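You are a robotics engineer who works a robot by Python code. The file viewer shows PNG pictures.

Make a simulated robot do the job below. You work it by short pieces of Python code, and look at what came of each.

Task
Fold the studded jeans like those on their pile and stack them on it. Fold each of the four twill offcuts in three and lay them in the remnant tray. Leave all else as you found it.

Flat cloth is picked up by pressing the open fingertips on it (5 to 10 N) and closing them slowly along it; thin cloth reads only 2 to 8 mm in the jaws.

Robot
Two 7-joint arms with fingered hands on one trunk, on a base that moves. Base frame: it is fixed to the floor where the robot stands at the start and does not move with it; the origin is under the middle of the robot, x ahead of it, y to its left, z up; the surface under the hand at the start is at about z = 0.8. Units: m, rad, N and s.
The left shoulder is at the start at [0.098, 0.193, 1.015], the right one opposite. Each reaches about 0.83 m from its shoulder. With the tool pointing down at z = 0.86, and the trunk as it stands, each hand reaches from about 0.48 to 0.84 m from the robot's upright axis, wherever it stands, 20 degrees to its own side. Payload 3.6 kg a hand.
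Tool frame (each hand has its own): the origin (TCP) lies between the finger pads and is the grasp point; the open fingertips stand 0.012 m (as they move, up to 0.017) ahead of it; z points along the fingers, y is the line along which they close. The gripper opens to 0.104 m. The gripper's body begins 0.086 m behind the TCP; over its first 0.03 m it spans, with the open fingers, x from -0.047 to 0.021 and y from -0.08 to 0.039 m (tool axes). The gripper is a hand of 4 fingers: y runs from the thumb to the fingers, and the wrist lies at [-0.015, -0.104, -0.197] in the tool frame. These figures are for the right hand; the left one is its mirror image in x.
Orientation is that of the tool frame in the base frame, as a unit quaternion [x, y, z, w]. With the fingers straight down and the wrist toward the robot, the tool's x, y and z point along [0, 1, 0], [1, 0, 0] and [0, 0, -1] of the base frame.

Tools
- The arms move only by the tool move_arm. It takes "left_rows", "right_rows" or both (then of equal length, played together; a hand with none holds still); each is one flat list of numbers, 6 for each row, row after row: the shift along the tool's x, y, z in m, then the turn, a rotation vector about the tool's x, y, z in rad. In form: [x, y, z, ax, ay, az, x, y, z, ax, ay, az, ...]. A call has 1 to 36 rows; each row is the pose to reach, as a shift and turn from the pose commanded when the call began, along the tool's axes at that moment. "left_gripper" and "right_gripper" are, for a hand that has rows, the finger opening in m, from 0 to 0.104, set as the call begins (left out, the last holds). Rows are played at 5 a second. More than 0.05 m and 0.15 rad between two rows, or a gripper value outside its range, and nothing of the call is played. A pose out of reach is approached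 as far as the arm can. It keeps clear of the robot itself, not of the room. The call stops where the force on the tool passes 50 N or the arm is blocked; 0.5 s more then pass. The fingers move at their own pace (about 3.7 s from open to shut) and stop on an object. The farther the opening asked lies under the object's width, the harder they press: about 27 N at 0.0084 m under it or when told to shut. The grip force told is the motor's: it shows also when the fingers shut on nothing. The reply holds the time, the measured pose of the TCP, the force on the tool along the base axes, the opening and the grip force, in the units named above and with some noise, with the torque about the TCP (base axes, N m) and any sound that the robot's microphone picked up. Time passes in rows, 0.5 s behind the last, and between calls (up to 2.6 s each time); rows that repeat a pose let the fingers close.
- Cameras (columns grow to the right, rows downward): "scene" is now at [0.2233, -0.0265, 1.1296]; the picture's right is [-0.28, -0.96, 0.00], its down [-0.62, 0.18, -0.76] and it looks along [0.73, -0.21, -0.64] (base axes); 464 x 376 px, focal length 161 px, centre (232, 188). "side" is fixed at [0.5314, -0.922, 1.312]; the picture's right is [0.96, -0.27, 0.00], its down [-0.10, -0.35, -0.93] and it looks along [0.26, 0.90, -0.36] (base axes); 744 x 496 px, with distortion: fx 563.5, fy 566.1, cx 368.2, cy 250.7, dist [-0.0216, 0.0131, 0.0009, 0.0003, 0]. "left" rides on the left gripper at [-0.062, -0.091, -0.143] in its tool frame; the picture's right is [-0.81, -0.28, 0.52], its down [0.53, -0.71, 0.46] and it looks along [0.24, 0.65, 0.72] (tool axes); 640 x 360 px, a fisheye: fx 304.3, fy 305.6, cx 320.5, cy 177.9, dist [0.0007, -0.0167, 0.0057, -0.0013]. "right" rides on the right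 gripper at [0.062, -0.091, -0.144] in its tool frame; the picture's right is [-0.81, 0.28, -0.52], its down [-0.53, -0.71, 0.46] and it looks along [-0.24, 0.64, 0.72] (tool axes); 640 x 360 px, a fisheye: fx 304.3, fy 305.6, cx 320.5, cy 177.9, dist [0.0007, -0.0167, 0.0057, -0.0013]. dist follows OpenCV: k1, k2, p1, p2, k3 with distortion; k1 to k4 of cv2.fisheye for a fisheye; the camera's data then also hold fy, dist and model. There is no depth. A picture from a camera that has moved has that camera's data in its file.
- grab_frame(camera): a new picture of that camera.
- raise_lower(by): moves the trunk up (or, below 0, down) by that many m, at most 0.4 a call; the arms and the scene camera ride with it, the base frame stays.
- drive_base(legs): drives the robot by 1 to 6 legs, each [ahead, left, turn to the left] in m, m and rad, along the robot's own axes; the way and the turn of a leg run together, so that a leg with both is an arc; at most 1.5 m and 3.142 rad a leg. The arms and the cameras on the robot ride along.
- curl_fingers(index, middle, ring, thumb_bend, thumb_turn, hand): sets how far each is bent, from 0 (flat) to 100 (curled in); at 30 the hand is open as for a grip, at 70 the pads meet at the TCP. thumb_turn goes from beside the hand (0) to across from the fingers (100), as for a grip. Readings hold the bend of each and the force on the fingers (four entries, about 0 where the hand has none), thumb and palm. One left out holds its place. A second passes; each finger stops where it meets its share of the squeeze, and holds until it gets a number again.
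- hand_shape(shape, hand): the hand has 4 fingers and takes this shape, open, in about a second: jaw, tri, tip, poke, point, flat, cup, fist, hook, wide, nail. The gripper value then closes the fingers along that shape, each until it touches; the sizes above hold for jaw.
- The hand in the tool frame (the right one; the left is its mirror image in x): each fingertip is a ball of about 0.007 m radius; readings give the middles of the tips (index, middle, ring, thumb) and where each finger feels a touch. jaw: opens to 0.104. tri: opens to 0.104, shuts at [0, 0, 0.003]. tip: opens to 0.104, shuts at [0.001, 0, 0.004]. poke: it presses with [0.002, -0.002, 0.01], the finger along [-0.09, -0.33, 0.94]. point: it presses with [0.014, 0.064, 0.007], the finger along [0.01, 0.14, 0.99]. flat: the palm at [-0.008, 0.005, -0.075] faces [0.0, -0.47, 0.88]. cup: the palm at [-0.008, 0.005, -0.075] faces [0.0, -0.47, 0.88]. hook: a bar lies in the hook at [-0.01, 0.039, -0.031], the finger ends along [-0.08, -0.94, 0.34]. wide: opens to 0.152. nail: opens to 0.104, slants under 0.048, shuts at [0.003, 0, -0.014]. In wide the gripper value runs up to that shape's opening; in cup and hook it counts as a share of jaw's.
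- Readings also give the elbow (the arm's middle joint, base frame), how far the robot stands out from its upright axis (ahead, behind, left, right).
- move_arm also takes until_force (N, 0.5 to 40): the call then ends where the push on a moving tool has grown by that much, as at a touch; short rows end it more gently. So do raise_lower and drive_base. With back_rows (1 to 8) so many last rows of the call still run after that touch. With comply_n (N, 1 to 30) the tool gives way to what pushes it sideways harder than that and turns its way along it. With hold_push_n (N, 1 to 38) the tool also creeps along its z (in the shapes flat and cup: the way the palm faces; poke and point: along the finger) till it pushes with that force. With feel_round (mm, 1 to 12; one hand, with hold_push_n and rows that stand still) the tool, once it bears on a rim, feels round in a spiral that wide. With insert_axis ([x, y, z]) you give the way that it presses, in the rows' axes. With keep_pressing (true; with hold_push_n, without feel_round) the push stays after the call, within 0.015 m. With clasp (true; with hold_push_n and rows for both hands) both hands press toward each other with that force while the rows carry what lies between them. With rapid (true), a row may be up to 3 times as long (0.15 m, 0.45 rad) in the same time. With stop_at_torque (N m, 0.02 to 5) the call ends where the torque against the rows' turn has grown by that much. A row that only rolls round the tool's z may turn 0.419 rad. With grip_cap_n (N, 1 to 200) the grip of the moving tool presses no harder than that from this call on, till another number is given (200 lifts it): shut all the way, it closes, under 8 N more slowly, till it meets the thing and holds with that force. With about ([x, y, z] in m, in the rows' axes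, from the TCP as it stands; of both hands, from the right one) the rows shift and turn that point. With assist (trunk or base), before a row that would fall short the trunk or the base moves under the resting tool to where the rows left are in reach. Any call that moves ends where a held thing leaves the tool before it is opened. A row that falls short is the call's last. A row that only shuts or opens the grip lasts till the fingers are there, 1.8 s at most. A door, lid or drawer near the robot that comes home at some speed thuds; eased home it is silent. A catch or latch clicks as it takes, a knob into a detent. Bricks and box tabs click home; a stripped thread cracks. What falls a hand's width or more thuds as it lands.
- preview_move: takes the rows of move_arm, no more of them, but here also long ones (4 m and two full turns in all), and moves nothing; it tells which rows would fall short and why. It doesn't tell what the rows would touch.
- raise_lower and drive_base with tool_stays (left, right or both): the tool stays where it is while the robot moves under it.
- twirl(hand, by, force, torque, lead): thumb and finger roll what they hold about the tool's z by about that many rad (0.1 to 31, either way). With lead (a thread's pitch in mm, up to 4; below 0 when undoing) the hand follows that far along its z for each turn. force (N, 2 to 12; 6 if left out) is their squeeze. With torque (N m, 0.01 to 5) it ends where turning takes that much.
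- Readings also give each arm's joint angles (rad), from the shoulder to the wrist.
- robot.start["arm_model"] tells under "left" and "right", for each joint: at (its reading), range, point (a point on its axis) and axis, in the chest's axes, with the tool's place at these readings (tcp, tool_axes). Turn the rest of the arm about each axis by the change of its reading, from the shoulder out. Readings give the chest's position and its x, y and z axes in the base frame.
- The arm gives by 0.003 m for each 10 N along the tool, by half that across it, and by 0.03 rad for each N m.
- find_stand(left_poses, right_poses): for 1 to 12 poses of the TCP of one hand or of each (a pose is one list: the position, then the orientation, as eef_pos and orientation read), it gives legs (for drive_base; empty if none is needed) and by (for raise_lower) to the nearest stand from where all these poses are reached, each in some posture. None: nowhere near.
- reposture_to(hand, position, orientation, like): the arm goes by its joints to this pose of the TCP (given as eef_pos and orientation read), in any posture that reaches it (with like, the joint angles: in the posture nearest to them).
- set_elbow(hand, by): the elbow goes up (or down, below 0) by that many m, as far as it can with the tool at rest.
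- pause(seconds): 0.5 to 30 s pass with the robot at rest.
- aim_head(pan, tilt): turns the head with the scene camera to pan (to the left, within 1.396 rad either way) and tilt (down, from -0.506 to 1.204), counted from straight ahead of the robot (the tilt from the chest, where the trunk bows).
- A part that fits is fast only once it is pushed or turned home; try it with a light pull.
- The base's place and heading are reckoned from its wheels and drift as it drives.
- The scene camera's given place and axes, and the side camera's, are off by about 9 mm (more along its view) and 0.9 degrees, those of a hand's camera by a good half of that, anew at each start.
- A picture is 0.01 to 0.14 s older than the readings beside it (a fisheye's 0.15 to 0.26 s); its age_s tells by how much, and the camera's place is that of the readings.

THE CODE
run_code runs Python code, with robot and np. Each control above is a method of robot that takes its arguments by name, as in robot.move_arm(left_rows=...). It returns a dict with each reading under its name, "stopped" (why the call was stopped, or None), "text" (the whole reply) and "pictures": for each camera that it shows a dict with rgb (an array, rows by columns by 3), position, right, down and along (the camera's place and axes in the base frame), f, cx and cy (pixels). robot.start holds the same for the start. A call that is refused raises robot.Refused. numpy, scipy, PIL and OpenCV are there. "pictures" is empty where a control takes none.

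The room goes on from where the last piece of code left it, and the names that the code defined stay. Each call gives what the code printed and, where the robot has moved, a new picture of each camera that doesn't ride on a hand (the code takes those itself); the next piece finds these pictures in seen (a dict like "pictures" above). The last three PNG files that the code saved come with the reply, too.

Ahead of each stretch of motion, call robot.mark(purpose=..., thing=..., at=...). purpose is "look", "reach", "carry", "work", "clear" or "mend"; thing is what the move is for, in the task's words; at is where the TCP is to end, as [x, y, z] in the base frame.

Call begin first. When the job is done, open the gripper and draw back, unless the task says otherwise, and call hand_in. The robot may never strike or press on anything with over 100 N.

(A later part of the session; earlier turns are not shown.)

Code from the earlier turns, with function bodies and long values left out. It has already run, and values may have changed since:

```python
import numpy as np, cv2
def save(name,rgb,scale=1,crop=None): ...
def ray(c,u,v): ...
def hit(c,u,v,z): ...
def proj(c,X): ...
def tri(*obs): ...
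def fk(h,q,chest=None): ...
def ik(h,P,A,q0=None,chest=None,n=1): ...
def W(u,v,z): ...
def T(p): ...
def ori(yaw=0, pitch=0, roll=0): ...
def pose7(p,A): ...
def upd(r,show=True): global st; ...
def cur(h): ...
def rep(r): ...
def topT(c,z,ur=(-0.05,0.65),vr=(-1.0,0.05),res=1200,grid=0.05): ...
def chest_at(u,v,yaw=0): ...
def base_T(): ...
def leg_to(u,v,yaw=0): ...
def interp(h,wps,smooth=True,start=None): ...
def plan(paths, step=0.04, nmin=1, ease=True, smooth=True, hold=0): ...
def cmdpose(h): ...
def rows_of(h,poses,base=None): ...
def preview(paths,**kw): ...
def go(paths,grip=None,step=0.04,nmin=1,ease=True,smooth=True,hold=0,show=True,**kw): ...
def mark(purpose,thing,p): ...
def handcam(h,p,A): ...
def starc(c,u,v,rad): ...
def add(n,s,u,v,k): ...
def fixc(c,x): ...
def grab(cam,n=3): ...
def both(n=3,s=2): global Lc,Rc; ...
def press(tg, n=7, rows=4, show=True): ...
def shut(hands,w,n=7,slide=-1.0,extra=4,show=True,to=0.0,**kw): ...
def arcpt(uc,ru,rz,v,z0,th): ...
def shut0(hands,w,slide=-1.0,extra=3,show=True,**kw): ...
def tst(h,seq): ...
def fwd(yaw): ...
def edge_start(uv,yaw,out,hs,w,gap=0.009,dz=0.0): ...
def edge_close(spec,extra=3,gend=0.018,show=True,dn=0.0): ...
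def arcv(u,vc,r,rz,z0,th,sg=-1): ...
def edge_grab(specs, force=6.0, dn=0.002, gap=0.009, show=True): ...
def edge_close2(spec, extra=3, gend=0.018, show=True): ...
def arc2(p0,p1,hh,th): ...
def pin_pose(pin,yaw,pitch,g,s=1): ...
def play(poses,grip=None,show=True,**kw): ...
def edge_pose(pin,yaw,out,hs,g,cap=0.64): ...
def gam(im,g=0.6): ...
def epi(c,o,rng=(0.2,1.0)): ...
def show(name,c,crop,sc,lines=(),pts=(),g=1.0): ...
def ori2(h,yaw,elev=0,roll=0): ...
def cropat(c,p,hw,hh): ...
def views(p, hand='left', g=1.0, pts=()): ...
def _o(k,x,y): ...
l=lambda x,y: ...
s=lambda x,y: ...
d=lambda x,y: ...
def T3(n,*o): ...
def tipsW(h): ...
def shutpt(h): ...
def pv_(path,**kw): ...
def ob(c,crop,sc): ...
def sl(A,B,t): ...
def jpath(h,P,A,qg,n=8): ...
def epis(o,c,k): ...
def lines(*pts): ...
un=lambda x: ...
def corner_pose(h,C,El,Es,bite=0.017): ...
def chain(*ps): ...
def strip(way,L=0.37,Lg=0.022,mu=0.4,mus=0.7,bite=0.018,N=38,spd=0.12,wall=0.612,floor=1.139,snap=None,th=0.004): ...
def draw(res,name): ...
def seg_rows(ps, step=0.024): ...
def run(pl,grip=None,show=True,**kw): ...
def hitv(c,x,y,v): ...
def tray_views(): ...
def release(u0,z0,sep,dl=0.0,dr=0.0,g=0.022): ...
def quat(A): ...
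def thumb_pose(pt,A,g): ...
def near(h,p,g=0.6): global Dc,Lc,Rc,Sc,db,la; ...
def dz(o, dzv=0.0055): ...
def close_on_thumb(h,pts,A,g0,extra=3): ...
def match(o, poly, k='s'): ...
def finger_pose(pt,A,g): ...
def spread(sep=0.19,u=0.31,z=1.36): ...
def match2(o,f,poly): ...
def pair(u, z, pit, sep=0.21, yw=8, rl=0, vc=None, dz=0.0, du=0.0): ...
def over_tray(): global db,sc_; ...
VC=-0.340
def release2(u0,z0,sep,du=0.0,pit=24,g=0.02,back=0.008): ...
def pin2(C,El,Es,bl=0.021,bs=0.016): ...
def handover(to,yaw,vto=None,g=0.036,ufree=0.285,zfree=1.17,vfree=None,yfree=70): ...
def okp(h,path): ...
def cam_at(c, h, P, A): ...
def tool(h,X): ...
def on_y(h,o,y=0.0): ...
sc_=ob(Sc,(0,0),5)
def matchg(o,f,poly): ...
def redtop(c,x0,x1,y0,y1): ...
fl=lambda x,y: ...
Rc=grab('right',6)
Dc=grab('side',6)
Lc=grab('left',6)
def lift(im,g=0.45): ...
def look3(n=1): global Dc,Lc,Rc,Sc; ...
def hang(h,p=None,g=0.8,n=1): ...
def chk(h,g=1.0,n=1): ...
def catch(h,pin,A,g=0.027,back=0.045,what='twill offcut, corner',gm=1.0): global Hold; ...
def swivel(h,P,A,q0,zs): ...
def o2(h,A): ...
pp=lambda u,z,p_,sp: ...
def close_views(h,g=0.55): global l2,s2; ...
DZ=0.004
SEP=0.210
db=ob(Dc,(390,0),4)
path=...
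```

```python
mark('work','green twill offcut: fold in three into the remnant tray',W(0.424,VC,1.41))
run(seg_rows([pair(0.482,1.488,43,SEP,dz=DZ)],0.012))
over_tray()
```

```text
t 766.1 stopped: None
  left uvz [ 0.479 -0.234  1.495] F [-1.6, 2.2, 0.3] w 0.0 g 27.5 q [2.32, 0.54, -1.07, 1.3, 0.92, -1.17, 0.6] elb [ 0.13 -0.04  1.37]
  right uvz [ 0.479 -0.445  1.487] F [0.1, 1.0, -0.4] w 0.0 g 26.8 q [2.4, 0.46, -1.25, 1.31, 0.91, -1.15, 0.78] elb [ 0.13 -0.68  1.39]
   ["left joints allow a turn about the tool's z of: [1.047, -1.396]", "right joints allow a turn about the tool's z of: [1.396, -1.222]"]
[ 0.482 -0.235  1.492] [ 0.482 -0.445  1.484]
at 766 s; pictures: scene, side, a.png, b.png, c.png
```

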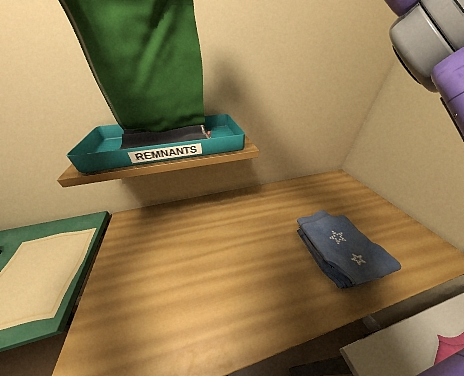

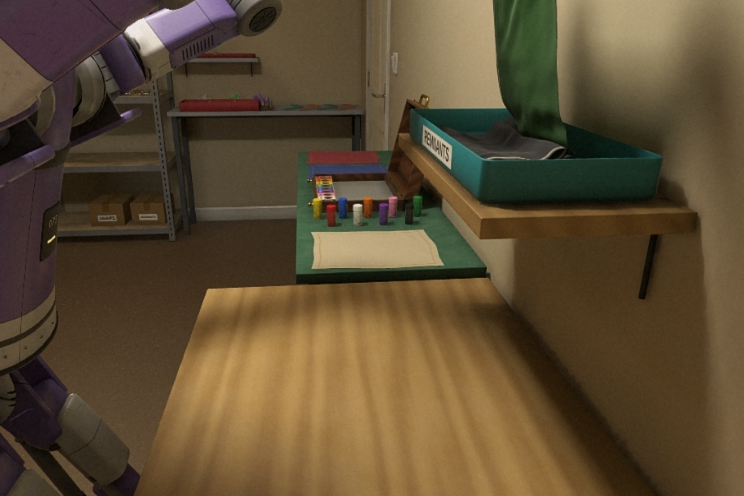

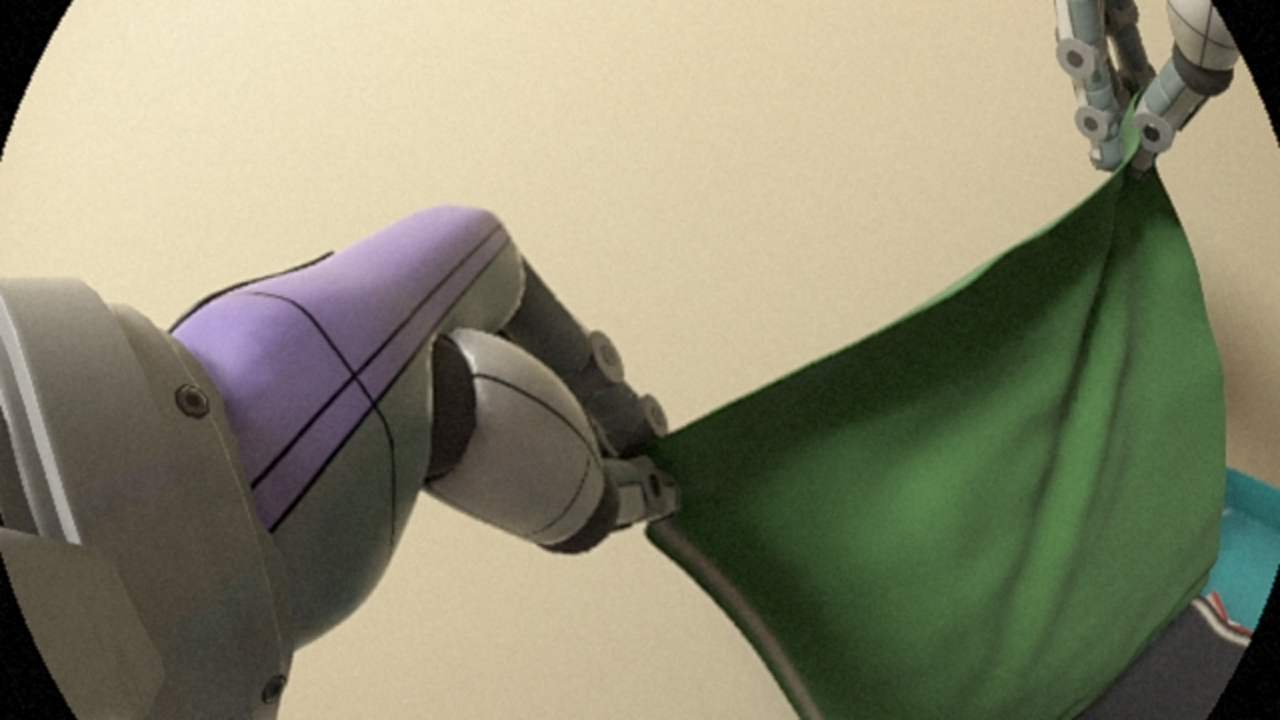

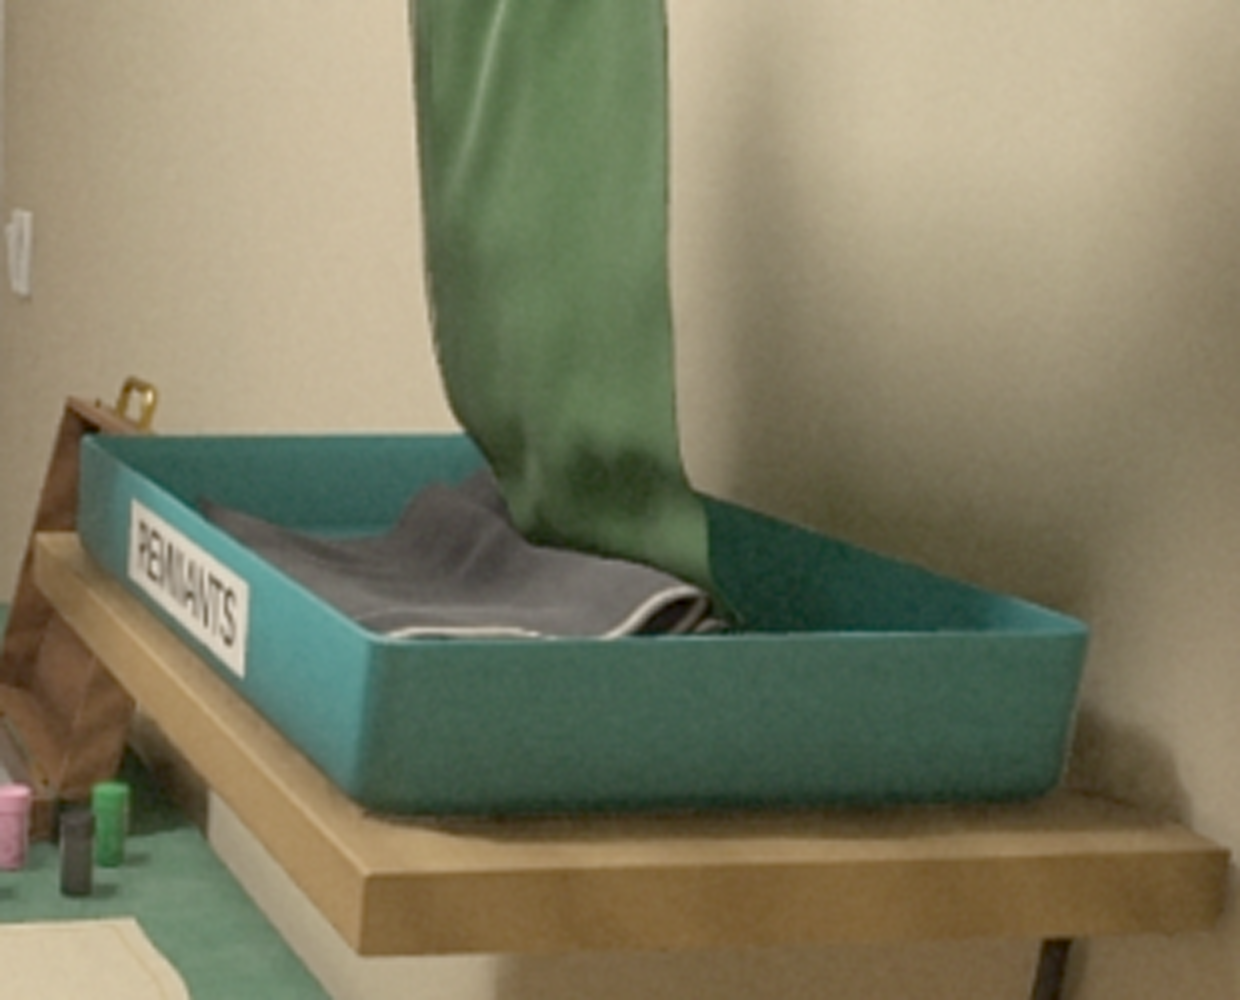

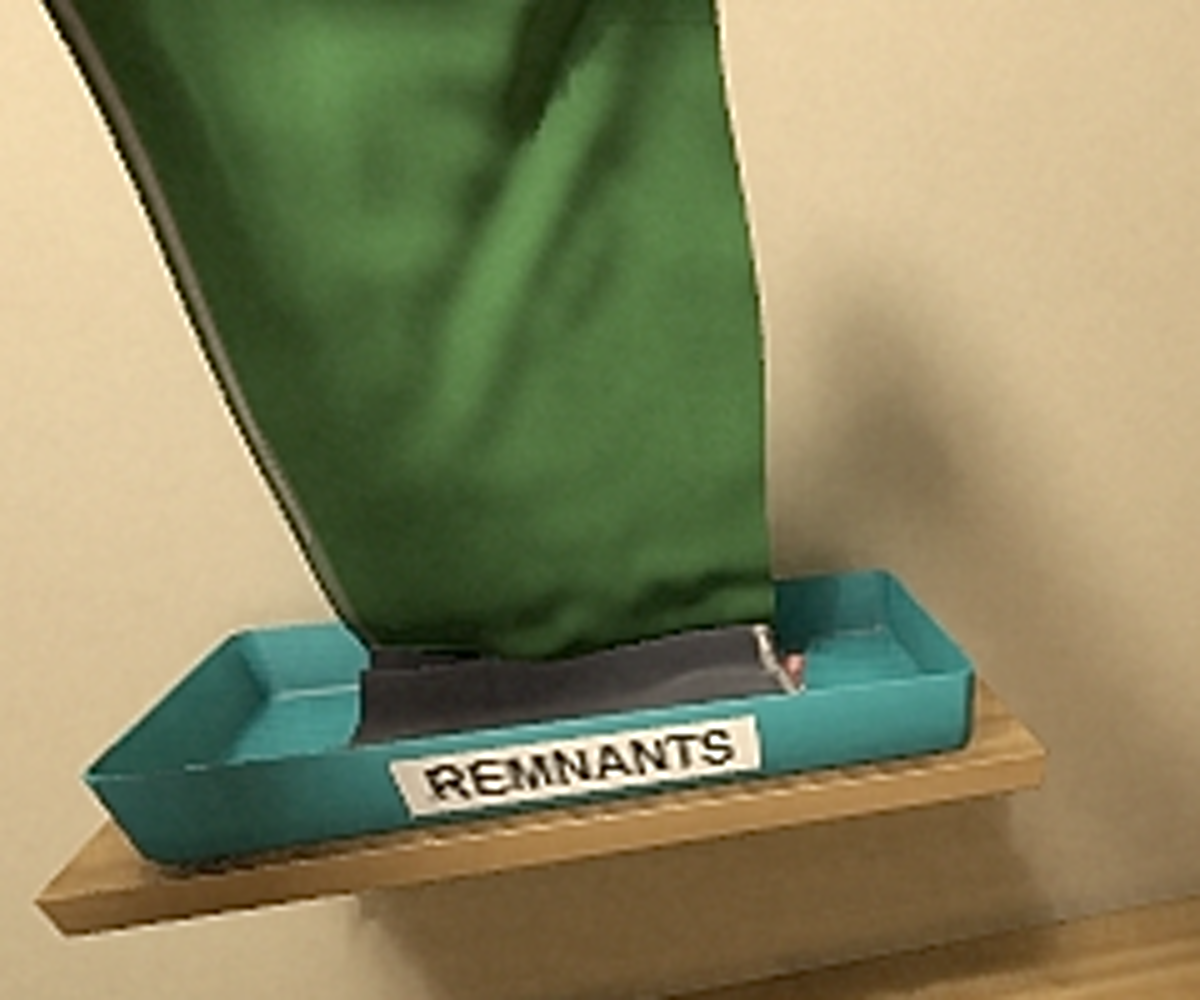

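```python
mark('work','green twill offcut: fold in three into the remnant tray',W(0.44,VC,1.40))
run(seg_rows([pair(0.440,1.402,38,SEP,dz=DZ)],0.018))
over_tray()
```

```text
t 768.3 stopped: None
  left uvz [ 0.438 -0.235  1.408] F [-1.6, 2.1, 0.1] w 0.0 g 27.1 q [2.18, 0.71, -1.1, 1.68, 0.9, -1.28, 0.8] elb [0.11 0.01 1.33]
  right uvz [ 0.438 -0.445  1.4  ] F [0.4, 0.9, 0.0] w 0.0 g 27.2 q [2.29, 0.61, -1.27, 1.68, 0.87, -1.27, 0.98] elb [ 0.13 -0.72  1.36]
   ["left joints allow a turn about the tool's z of: [1.745, -2.094]", "right joints allow a turn about the tool's z of: [1.92, -1.92]"]
[ 0.44  -0.235  1.405] [ 0.441 -0.445  1.397]
at 769 s; pictures: scene, side, a.png, b.png, c.png
```

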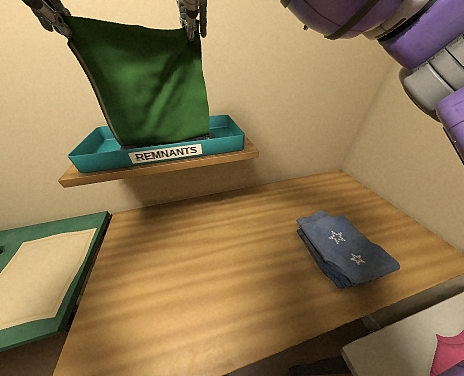

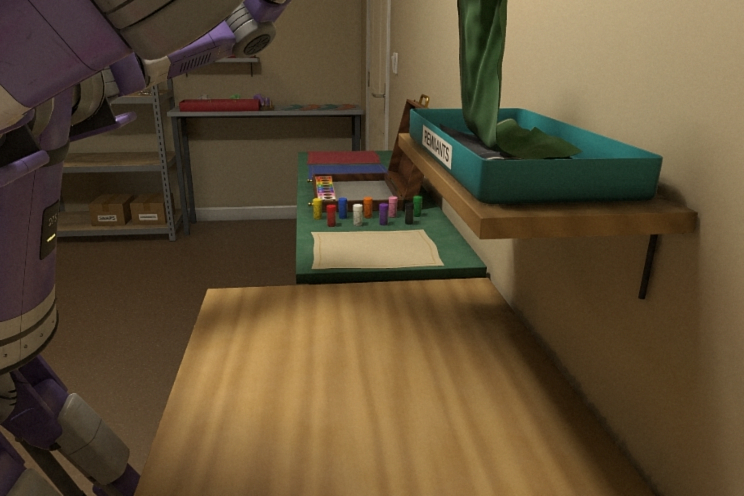

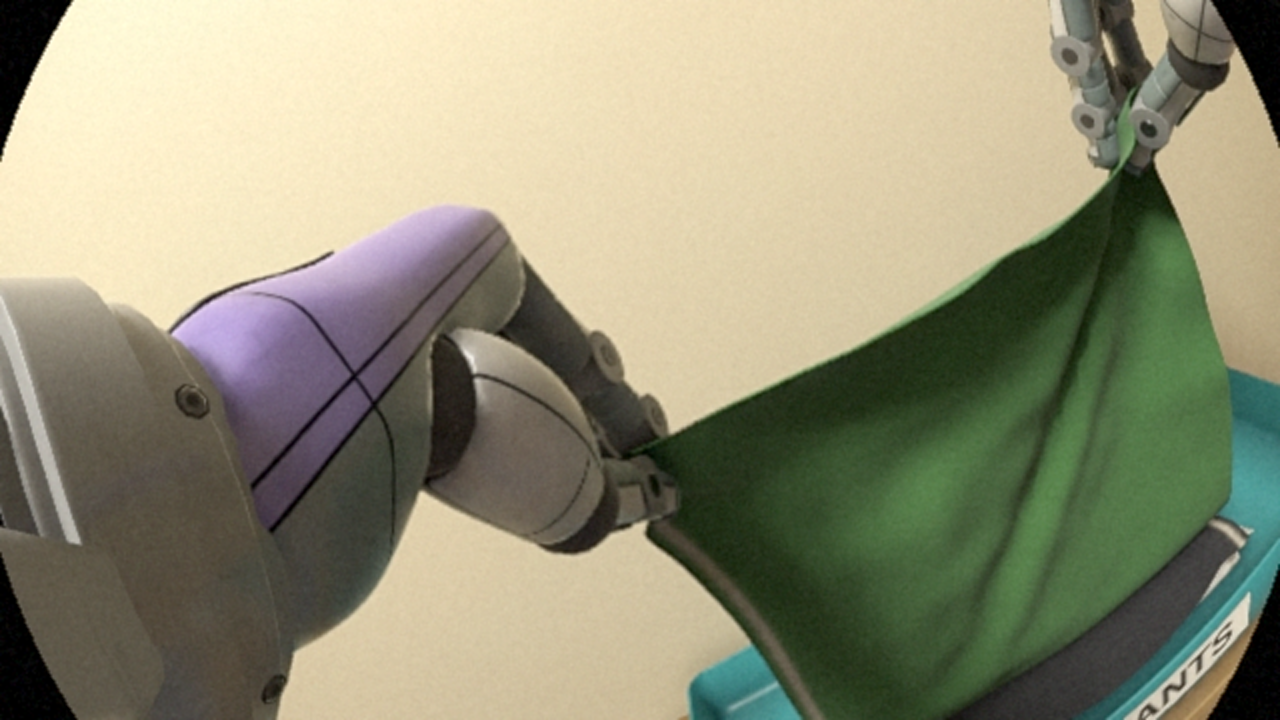

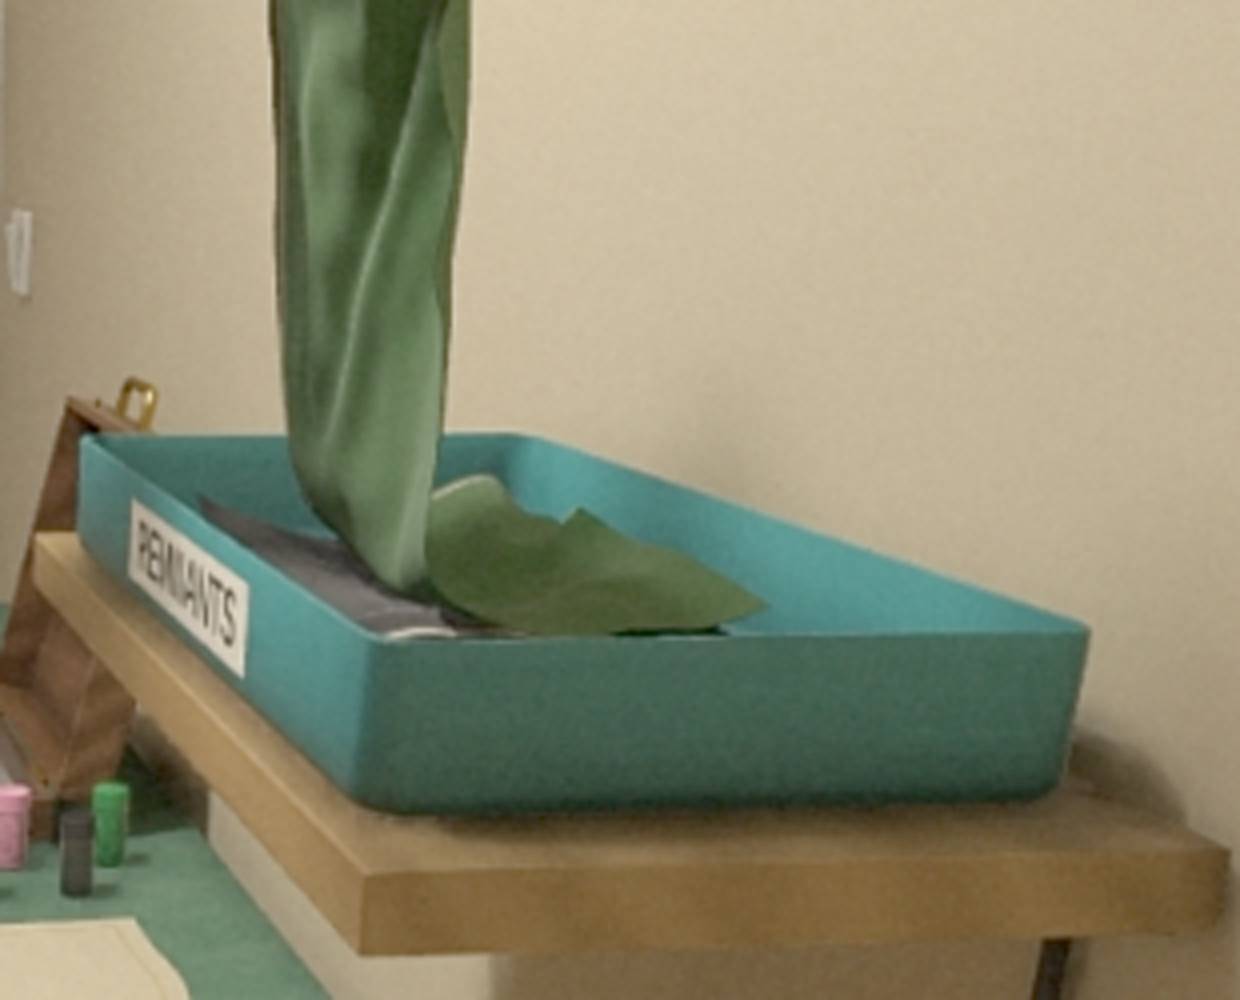

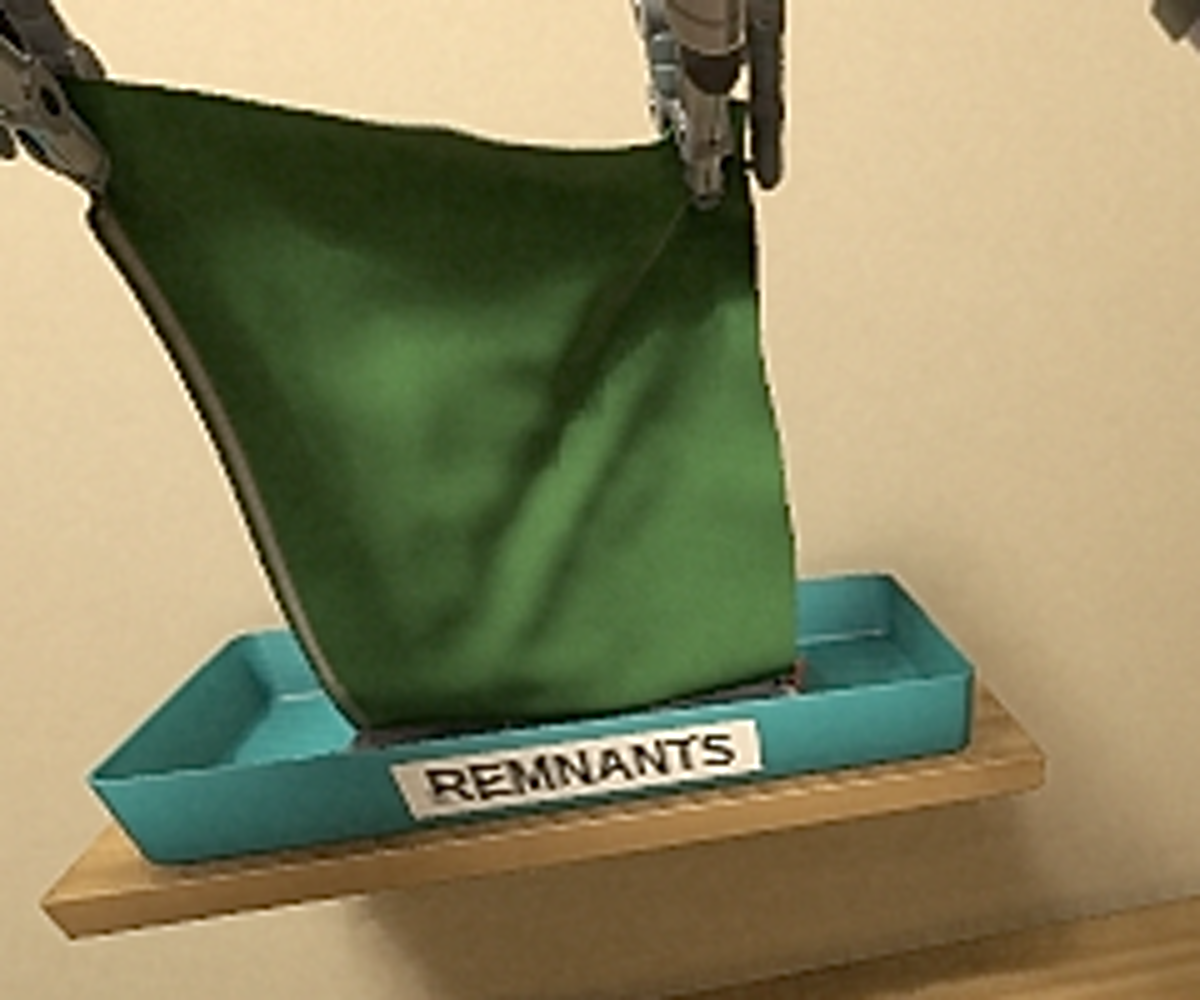

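```python
def TT(p): return np.round(T(p),3)
pts=[(770,606),(700,622),(620,632),(540,636),(480,622),(440,598),(426,560),(436,480),(445,350)]
P=np.array([T(hitv(*db(x,y),-0.468)) for x,y in pts]); print(np.round(P,3)); print(np.round(np.cumsum(np.linalg.norm(np.diff(P,axis=0),axis=1)),3))
pts=[(495,478),(470,478),(435,495),(325,520),(295,470),(283,350)]
print(np.round(np.array([T(hitv(*db(x,y),-0.215)) for x,y in pts]),3))
print(TT(hitv(*db(581,509),-0.33)))
```

```text
[[ 0.565 -0.468  1.174]
 [ 0.543 -0.468  1.169]
 [ 0.517 -0.468  1.166]
 [ 0.491 -0.468  1.166]
 [ 0.472 -0.468  1.17 ]
 [ 0.458 -0.468  1.178]
 [ 0.453 -0.468  1.19 ]
 [ 0.454 -0.468  1.213]
 [ 0.454 -0.468  1.251]]
[0.023 0.049 0.074 0.095 0.11  0.123 0.147 0.184]
[[ 0.569 -0.215  1.177]
 [ 0.558 -0.215  1.177]
 [ 0.544 -0.215  1.17 ]
 [ 0.498 -0.215  1.16 ]
 [ 0.483 -0.215  1.181]
 [ 0.476 -0.215  1.228]]
[ 0.559 -0.33   1.182]
at 769 s; pictures: none, as the robot has not moved
```

```python
a=pair(0.5,1.3,30,SEP,du=0.007); print({h:TT(a[h][0]) for h in a} if isinstance(a,dict) else [TT(x[0]) for x in a])
path=[pair(0.445,1.394,37.5,SEP,dz=0.0,du=0.001),pair(0.572,1.286,30,SEP,dz=0.002,du=0.007)]
print(pv_(chain(*path),step=0.04))
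```

```text
{'left': array([ 0.505, -0.235,  1.303]), 'right': array([ 0.491, -0.445,  1.303])}
(6, 'every row is in reach')
at 769 s; pictures: scene, side
```

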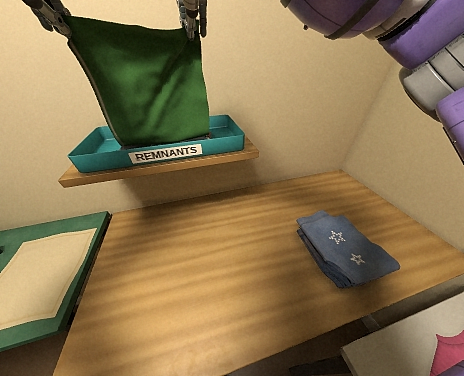

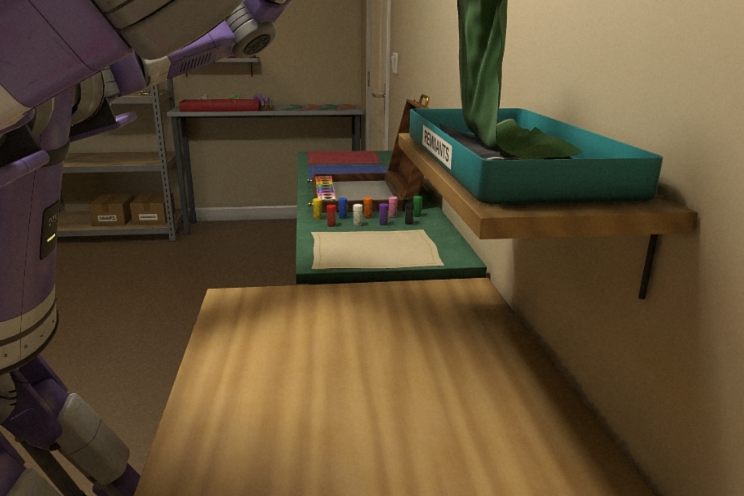

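```python
mark('work','green twill offcut: fold in three into the remnant tray',W(0.572,VC,1.286))
run(seg_rows(path,0.02))
look3(2); show('a.png',Dc,(390,20,700,250),4,g=0.55); db=ob(Dc,(390,20),4); save('b.png',gam(Lc['rgb'],0.6),2); save('c.png',gam(Rc['rgb'],0.6),2)
```

```text
t 772.0 stopped: None
  left uvz [ 0.577 -0.236  1.291] F [-1.5, 1.4, -0.1] w 0.0 g 27.0 q [2.03, 0.46, -1.18, 1.09, 0.9, -0.96, 0.54] elb [ 0.16 -0.06  1.29]
  right uvz [ 0.563 -0.446  1.288] F [-0.2, 0.7, -0.4] w 0.0 g 27.3 q [2.11, 0.41, -1.35, 1.16, 0.88, -0.97, 0.76] elb [ 0.17 -0.66  1.31]
   ["left joints allow a turn about the tool's z of: [0.698, -1.222]", "right joints allow a turn about the tool's z of: [1.222, -1.047]"]
at 772 s; pictures: scene, side, a.png, b.png, c.png
```

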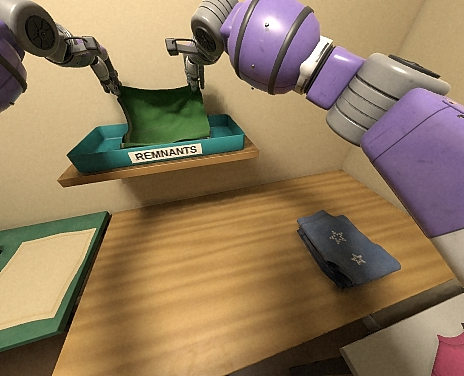

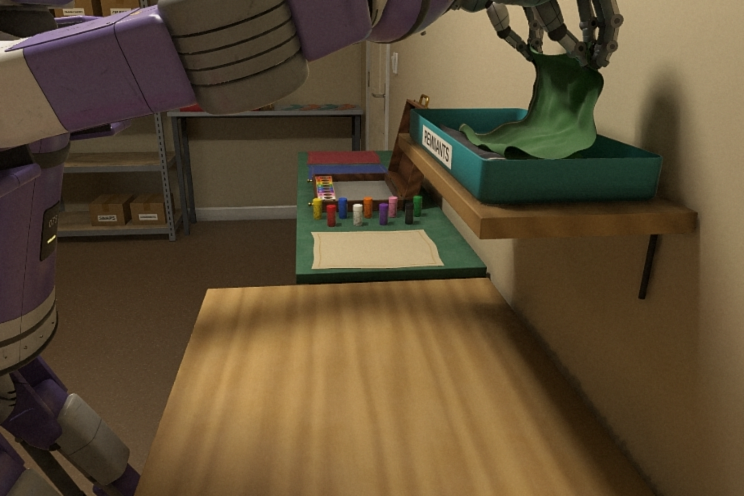

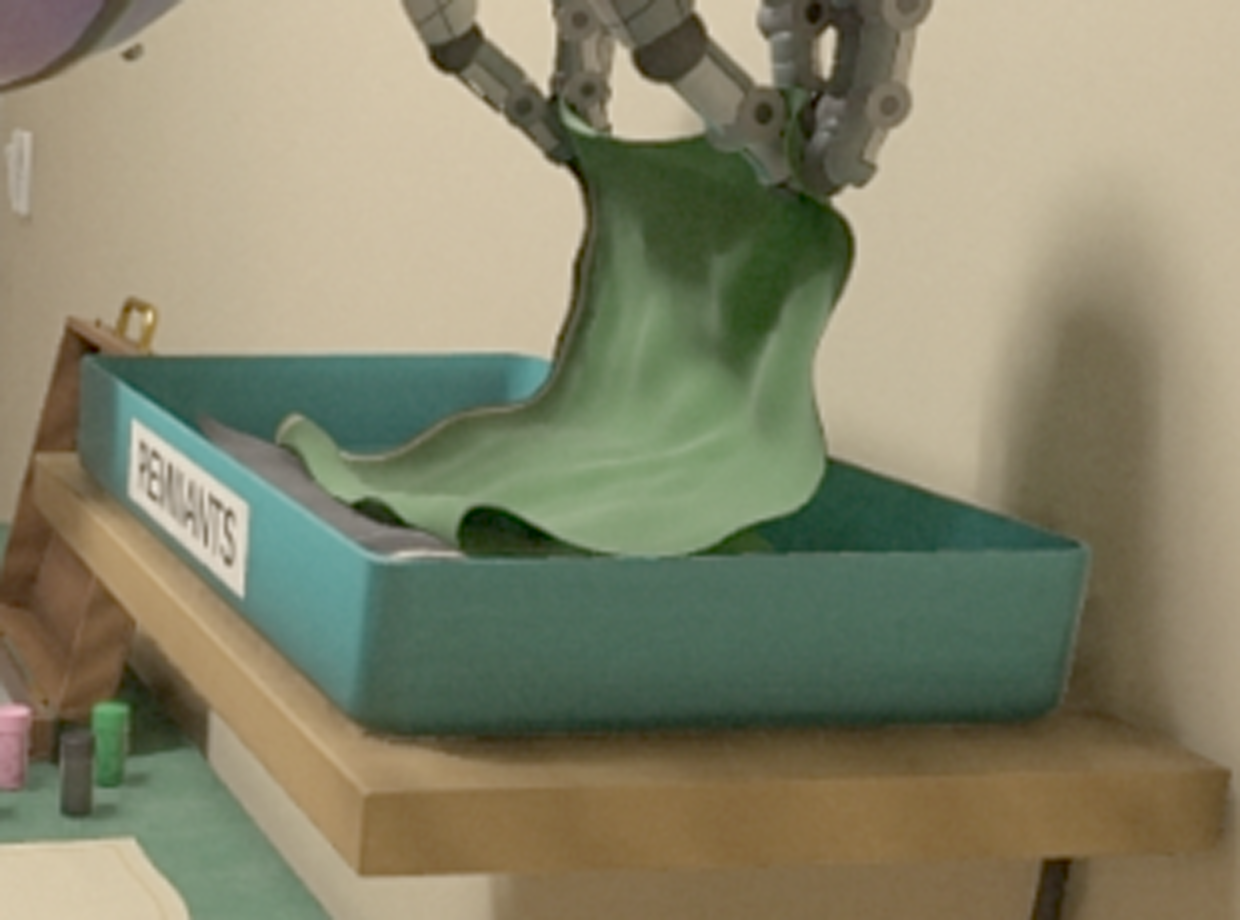

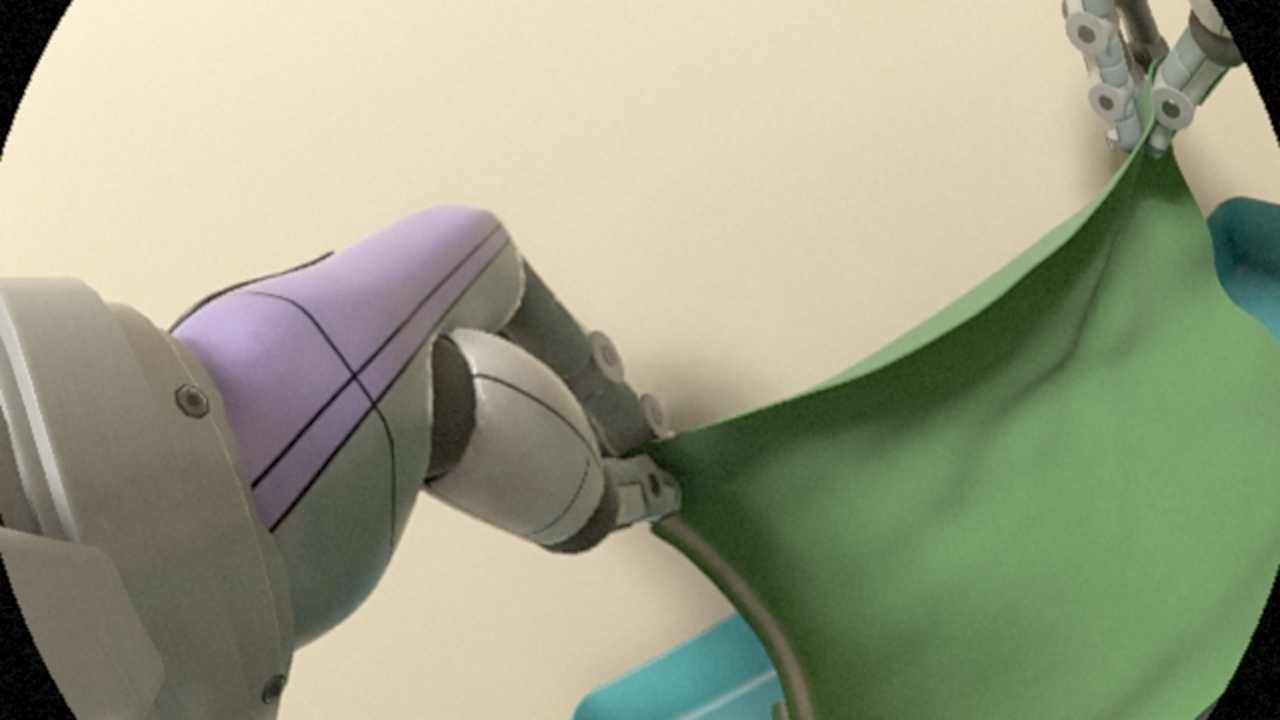

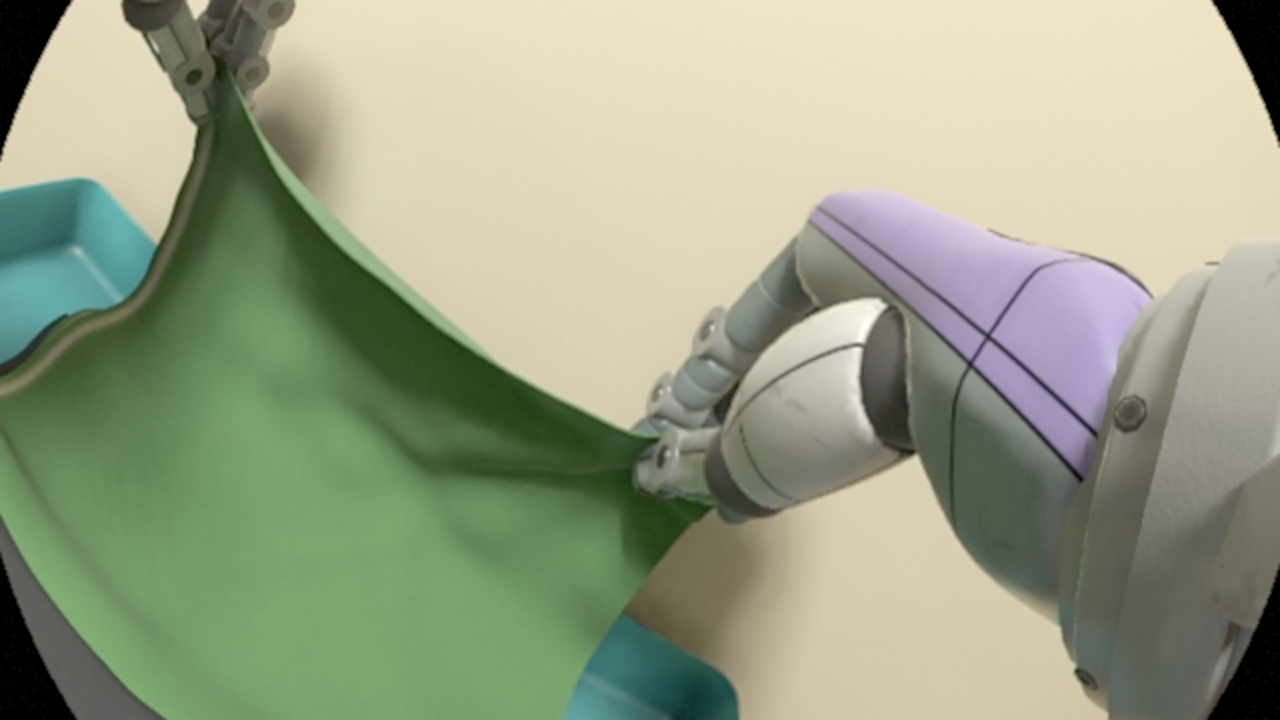

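```python
def prof(pts,v):
    P=np.array([T(hitv(*db(x,y),v)) for x,y in pts]); print(np.round(P[:,[0,2]],3).tolist()); print(np.round(np.cumsum(np.linalg.norm(np.diff(P,axis=0),axis=1)),3))
prof([(458,535),(465,513),(490,507),(530,522),(590,549),(660,556),(730,538),(800,508),(826,460),(815,380),(820,320),(850,250),(835,210),(800,185)],-0.468)
prof([(277,437),(292,415),(315,423),(350,452),(400,448),(450,415),(520,405),(550,375),(575,290),(585,200),(570,160)],-0.218)
print(TT(hitv(*db(772,545),-0.468)))
```

```text
[[0.465, 1.173], [0.466, 1.179], [0.474, 1.181], [0.487, 1.176], [0.507, 1.167], [0.53, 1.165], [0.553, 1.17], [0.574, 1.179], [0.581, 1.194], [0.573, 1.218], [0.572, 1.236], [0.579, 1.256], [0.572, 1.268], [0.56, 1.275]]
[0.007 0.015 0.029 0.051 0.074 0.097 0.12  0.136 0.162 0.18  0.201 0.214
 0.228]
[[0.476, 1.162], [0.482, 1.171], [0.492, 1.168], [0.508, 1.156], [0.529, 1.157], [0.549, 1.17], [0.579, 1.174], [0.591, 1.186], [0.598, 1.22], [0.598, 1.255], [0.59, 1.27]]
[0.011 0.021 0.041 0.062 0.086 0.116 0.133 0.168 0.203 0.22 ]
[ 0.567 -0.468  1.168]
at 772 s; pictures: none, as the robot has not moved
```

```python
DU=0.005
pp=lambda u,z,p_,sp: pair(u,z,p_,sp,du=DU)
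mark('work','green twill offcut: fold in three into the remnant tray',W(0.492,VC,1.208))
go(chain(pp(0.569,1.279,29,SEP),pp(0.533,1.244,27,SEP),pp(0.492,1.208,24,SEP)),step=0.018)
look3(2); show('a.png',Dc,(390,20,700,250),4,g=0.55); db=ob(Dc,(390,20),4); save('b.png',gam(Lc['rgb'],0.6),2); save('c.png',gam(Rc['rgb'],0.6),2)
```

```text
t 774.5 stopped: None
  left uvz [ 0.495 -0.234  1.211] F [-1.0, 1.0, -0.2] w 0.0 g 27.2 q [1.9, 0.68, -1.21, 1.58, 0.84, -1.13, 0.8] elb [ 0.13 -0.    1.25]
  right uvz [ 0.485 -0.445  1.211] F [0.1, 0.9, -0.2] w 0.0 g 27.0 q [2.02, 0.59, -1.4, 1.62, 0.8, -1.14, 1.01] elb [ 0.15 -0.71  1.28]
   ["left joints allow a turn about the tool's z of: [1.571, -1.92]", "right joints allow a turn about the tool's z of: [1.92, -1.745]"]
  err left [-0.0002  0.0011 -0.0001] 0.007
  err right [-0.0007  0.0005  0.0002] 0.007
at 775 s; pictures: scene, side, a.png, b.png, c.png
```

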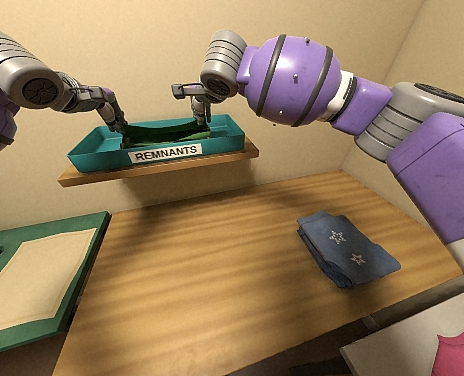

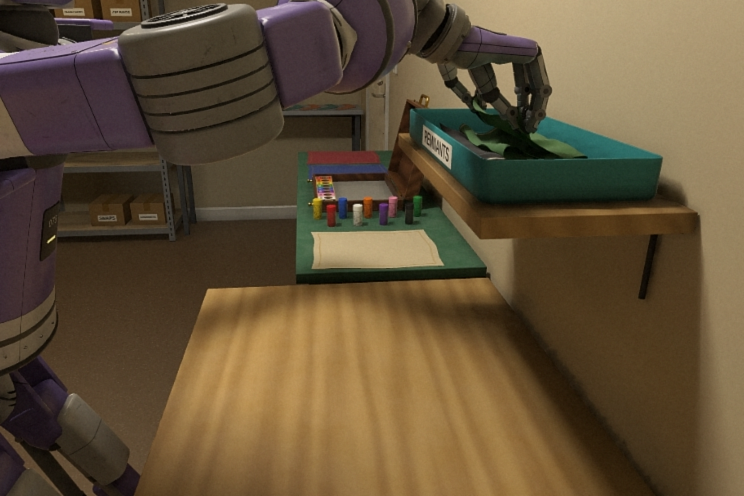

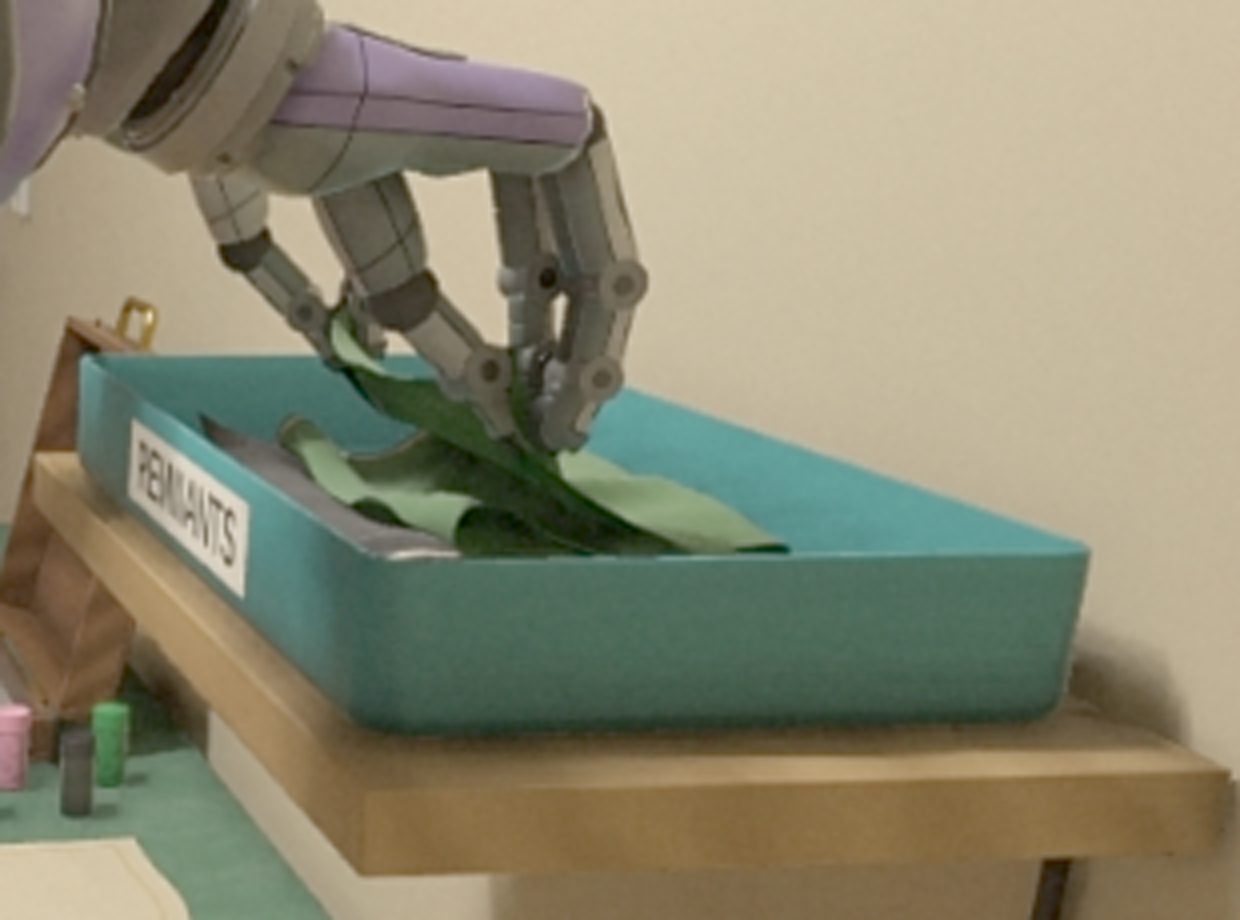

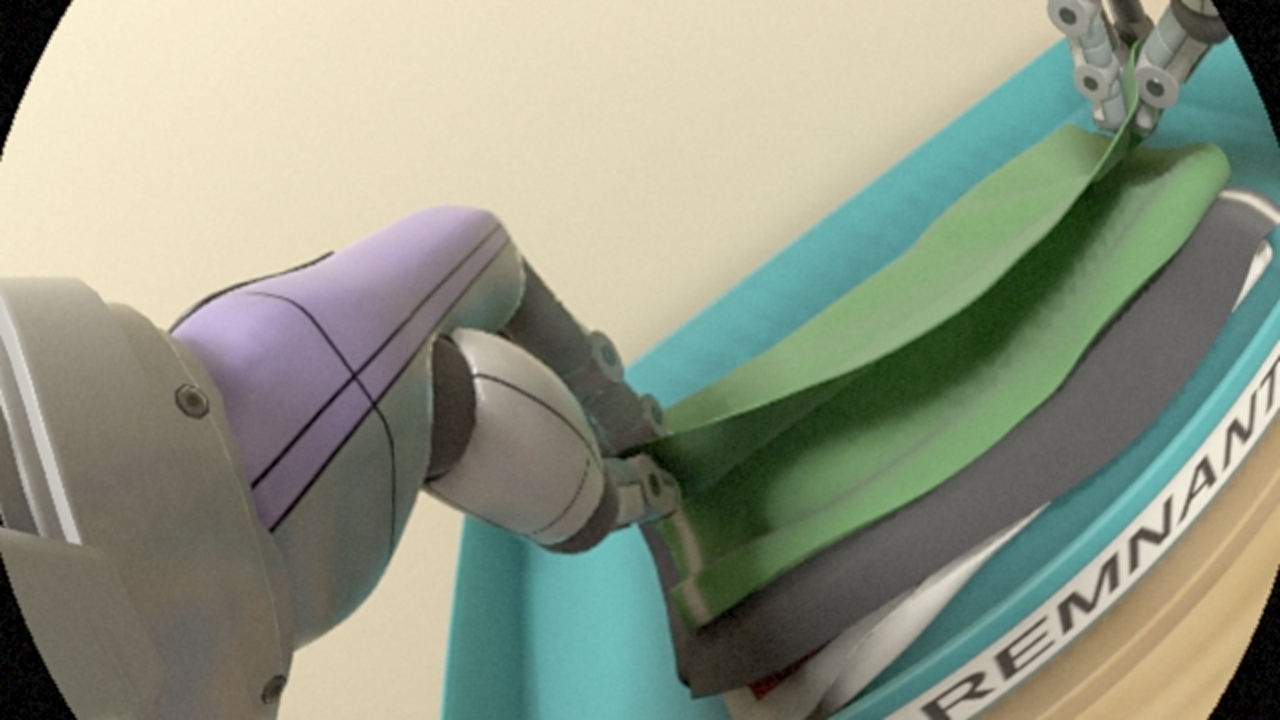

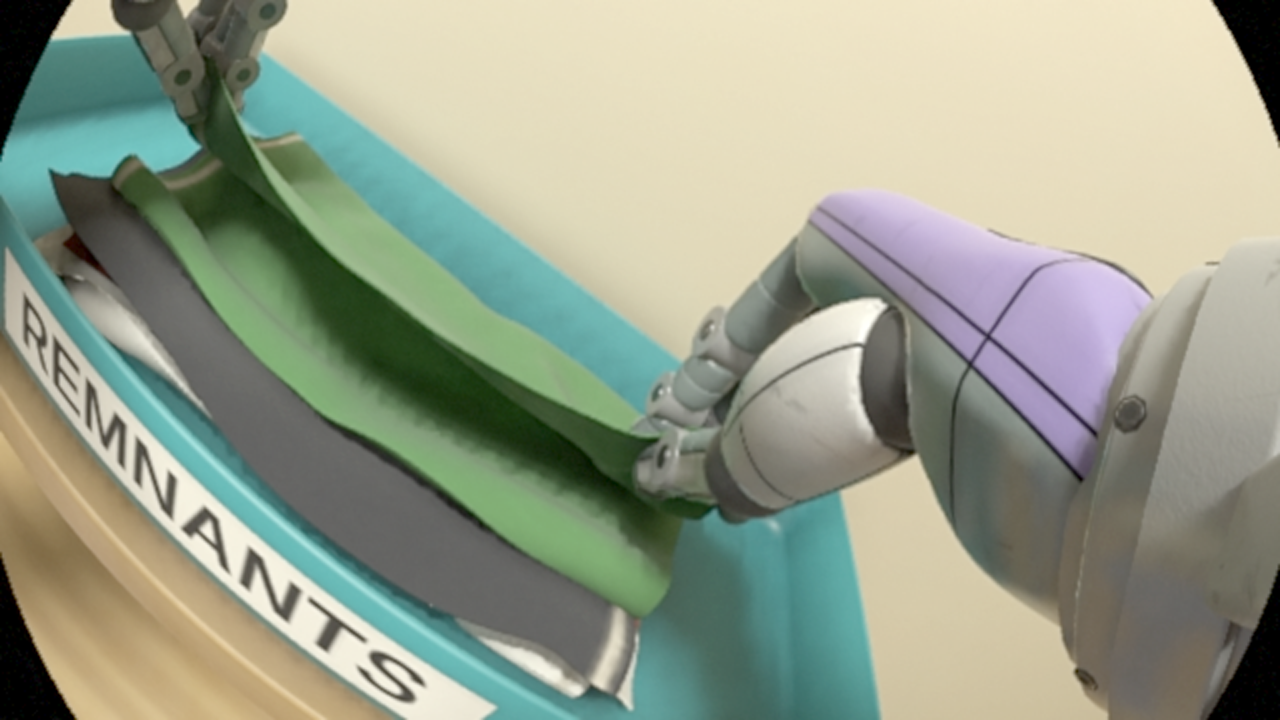

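```python
u0,z0=0.489,1.197
mark('work','green twill offcut: fold in three into the remnant tray',W(u0,VC,z0))
run(seg_rows([pp(u0,z0,24,SEP)],0.006),show=False)
mark('clear','green twill offcut',W(u0-0.005,VC,z0+0.008))
run(chain(*[pp(u0,z0+0.001*min(i,2),24,SEP) for i in range(4)],pp(u0-0.002,z0+0.004,23,SEP+0.016),pp(u0-0.004,z0+0.006,22,SEP+0.030),pp(u0-0.005,z0+0.008,22,SEP+0.042)),grip={'left':0.022,'right':0.022})
look3(2); show('a.png',Dc,(390,20,700,250),4,g=0.55); db=ob(Dc,(390,20),4); save('b.png',gam(Lc['rgb'],0.6),2); save('c.png',gam(Rc['rgb'],0.6),2)
```

```text
t 777.7 stopped: None
  left uvz [ 0.488 -0.213  1.209] F [-0.8, 0.9, 0.0] w 0.0234 g 0.1 q [1.91, 0.74, -1.22, 1.6, 0.89, -1.12, 0.76] elb [0.12 0.01 1.25]
  right uvz [ 0.477 -0.466  1.209] F [0.2, 0.6, -0.1] w 0.0221 g 0.1 q [2.02, 0.64, -1.38, 1.64, 0.86, -1.15, 0.96] elb [ 0.14 -0.73  1.28]
   ["left joints allow a turn about the tool's z of: [1.571, -2.094]", "right joints allow a turn about the tool's z of: [2.094, -1.745]"]
at 778 s; pictures: scene, side, a.png, b.png, c.png
```

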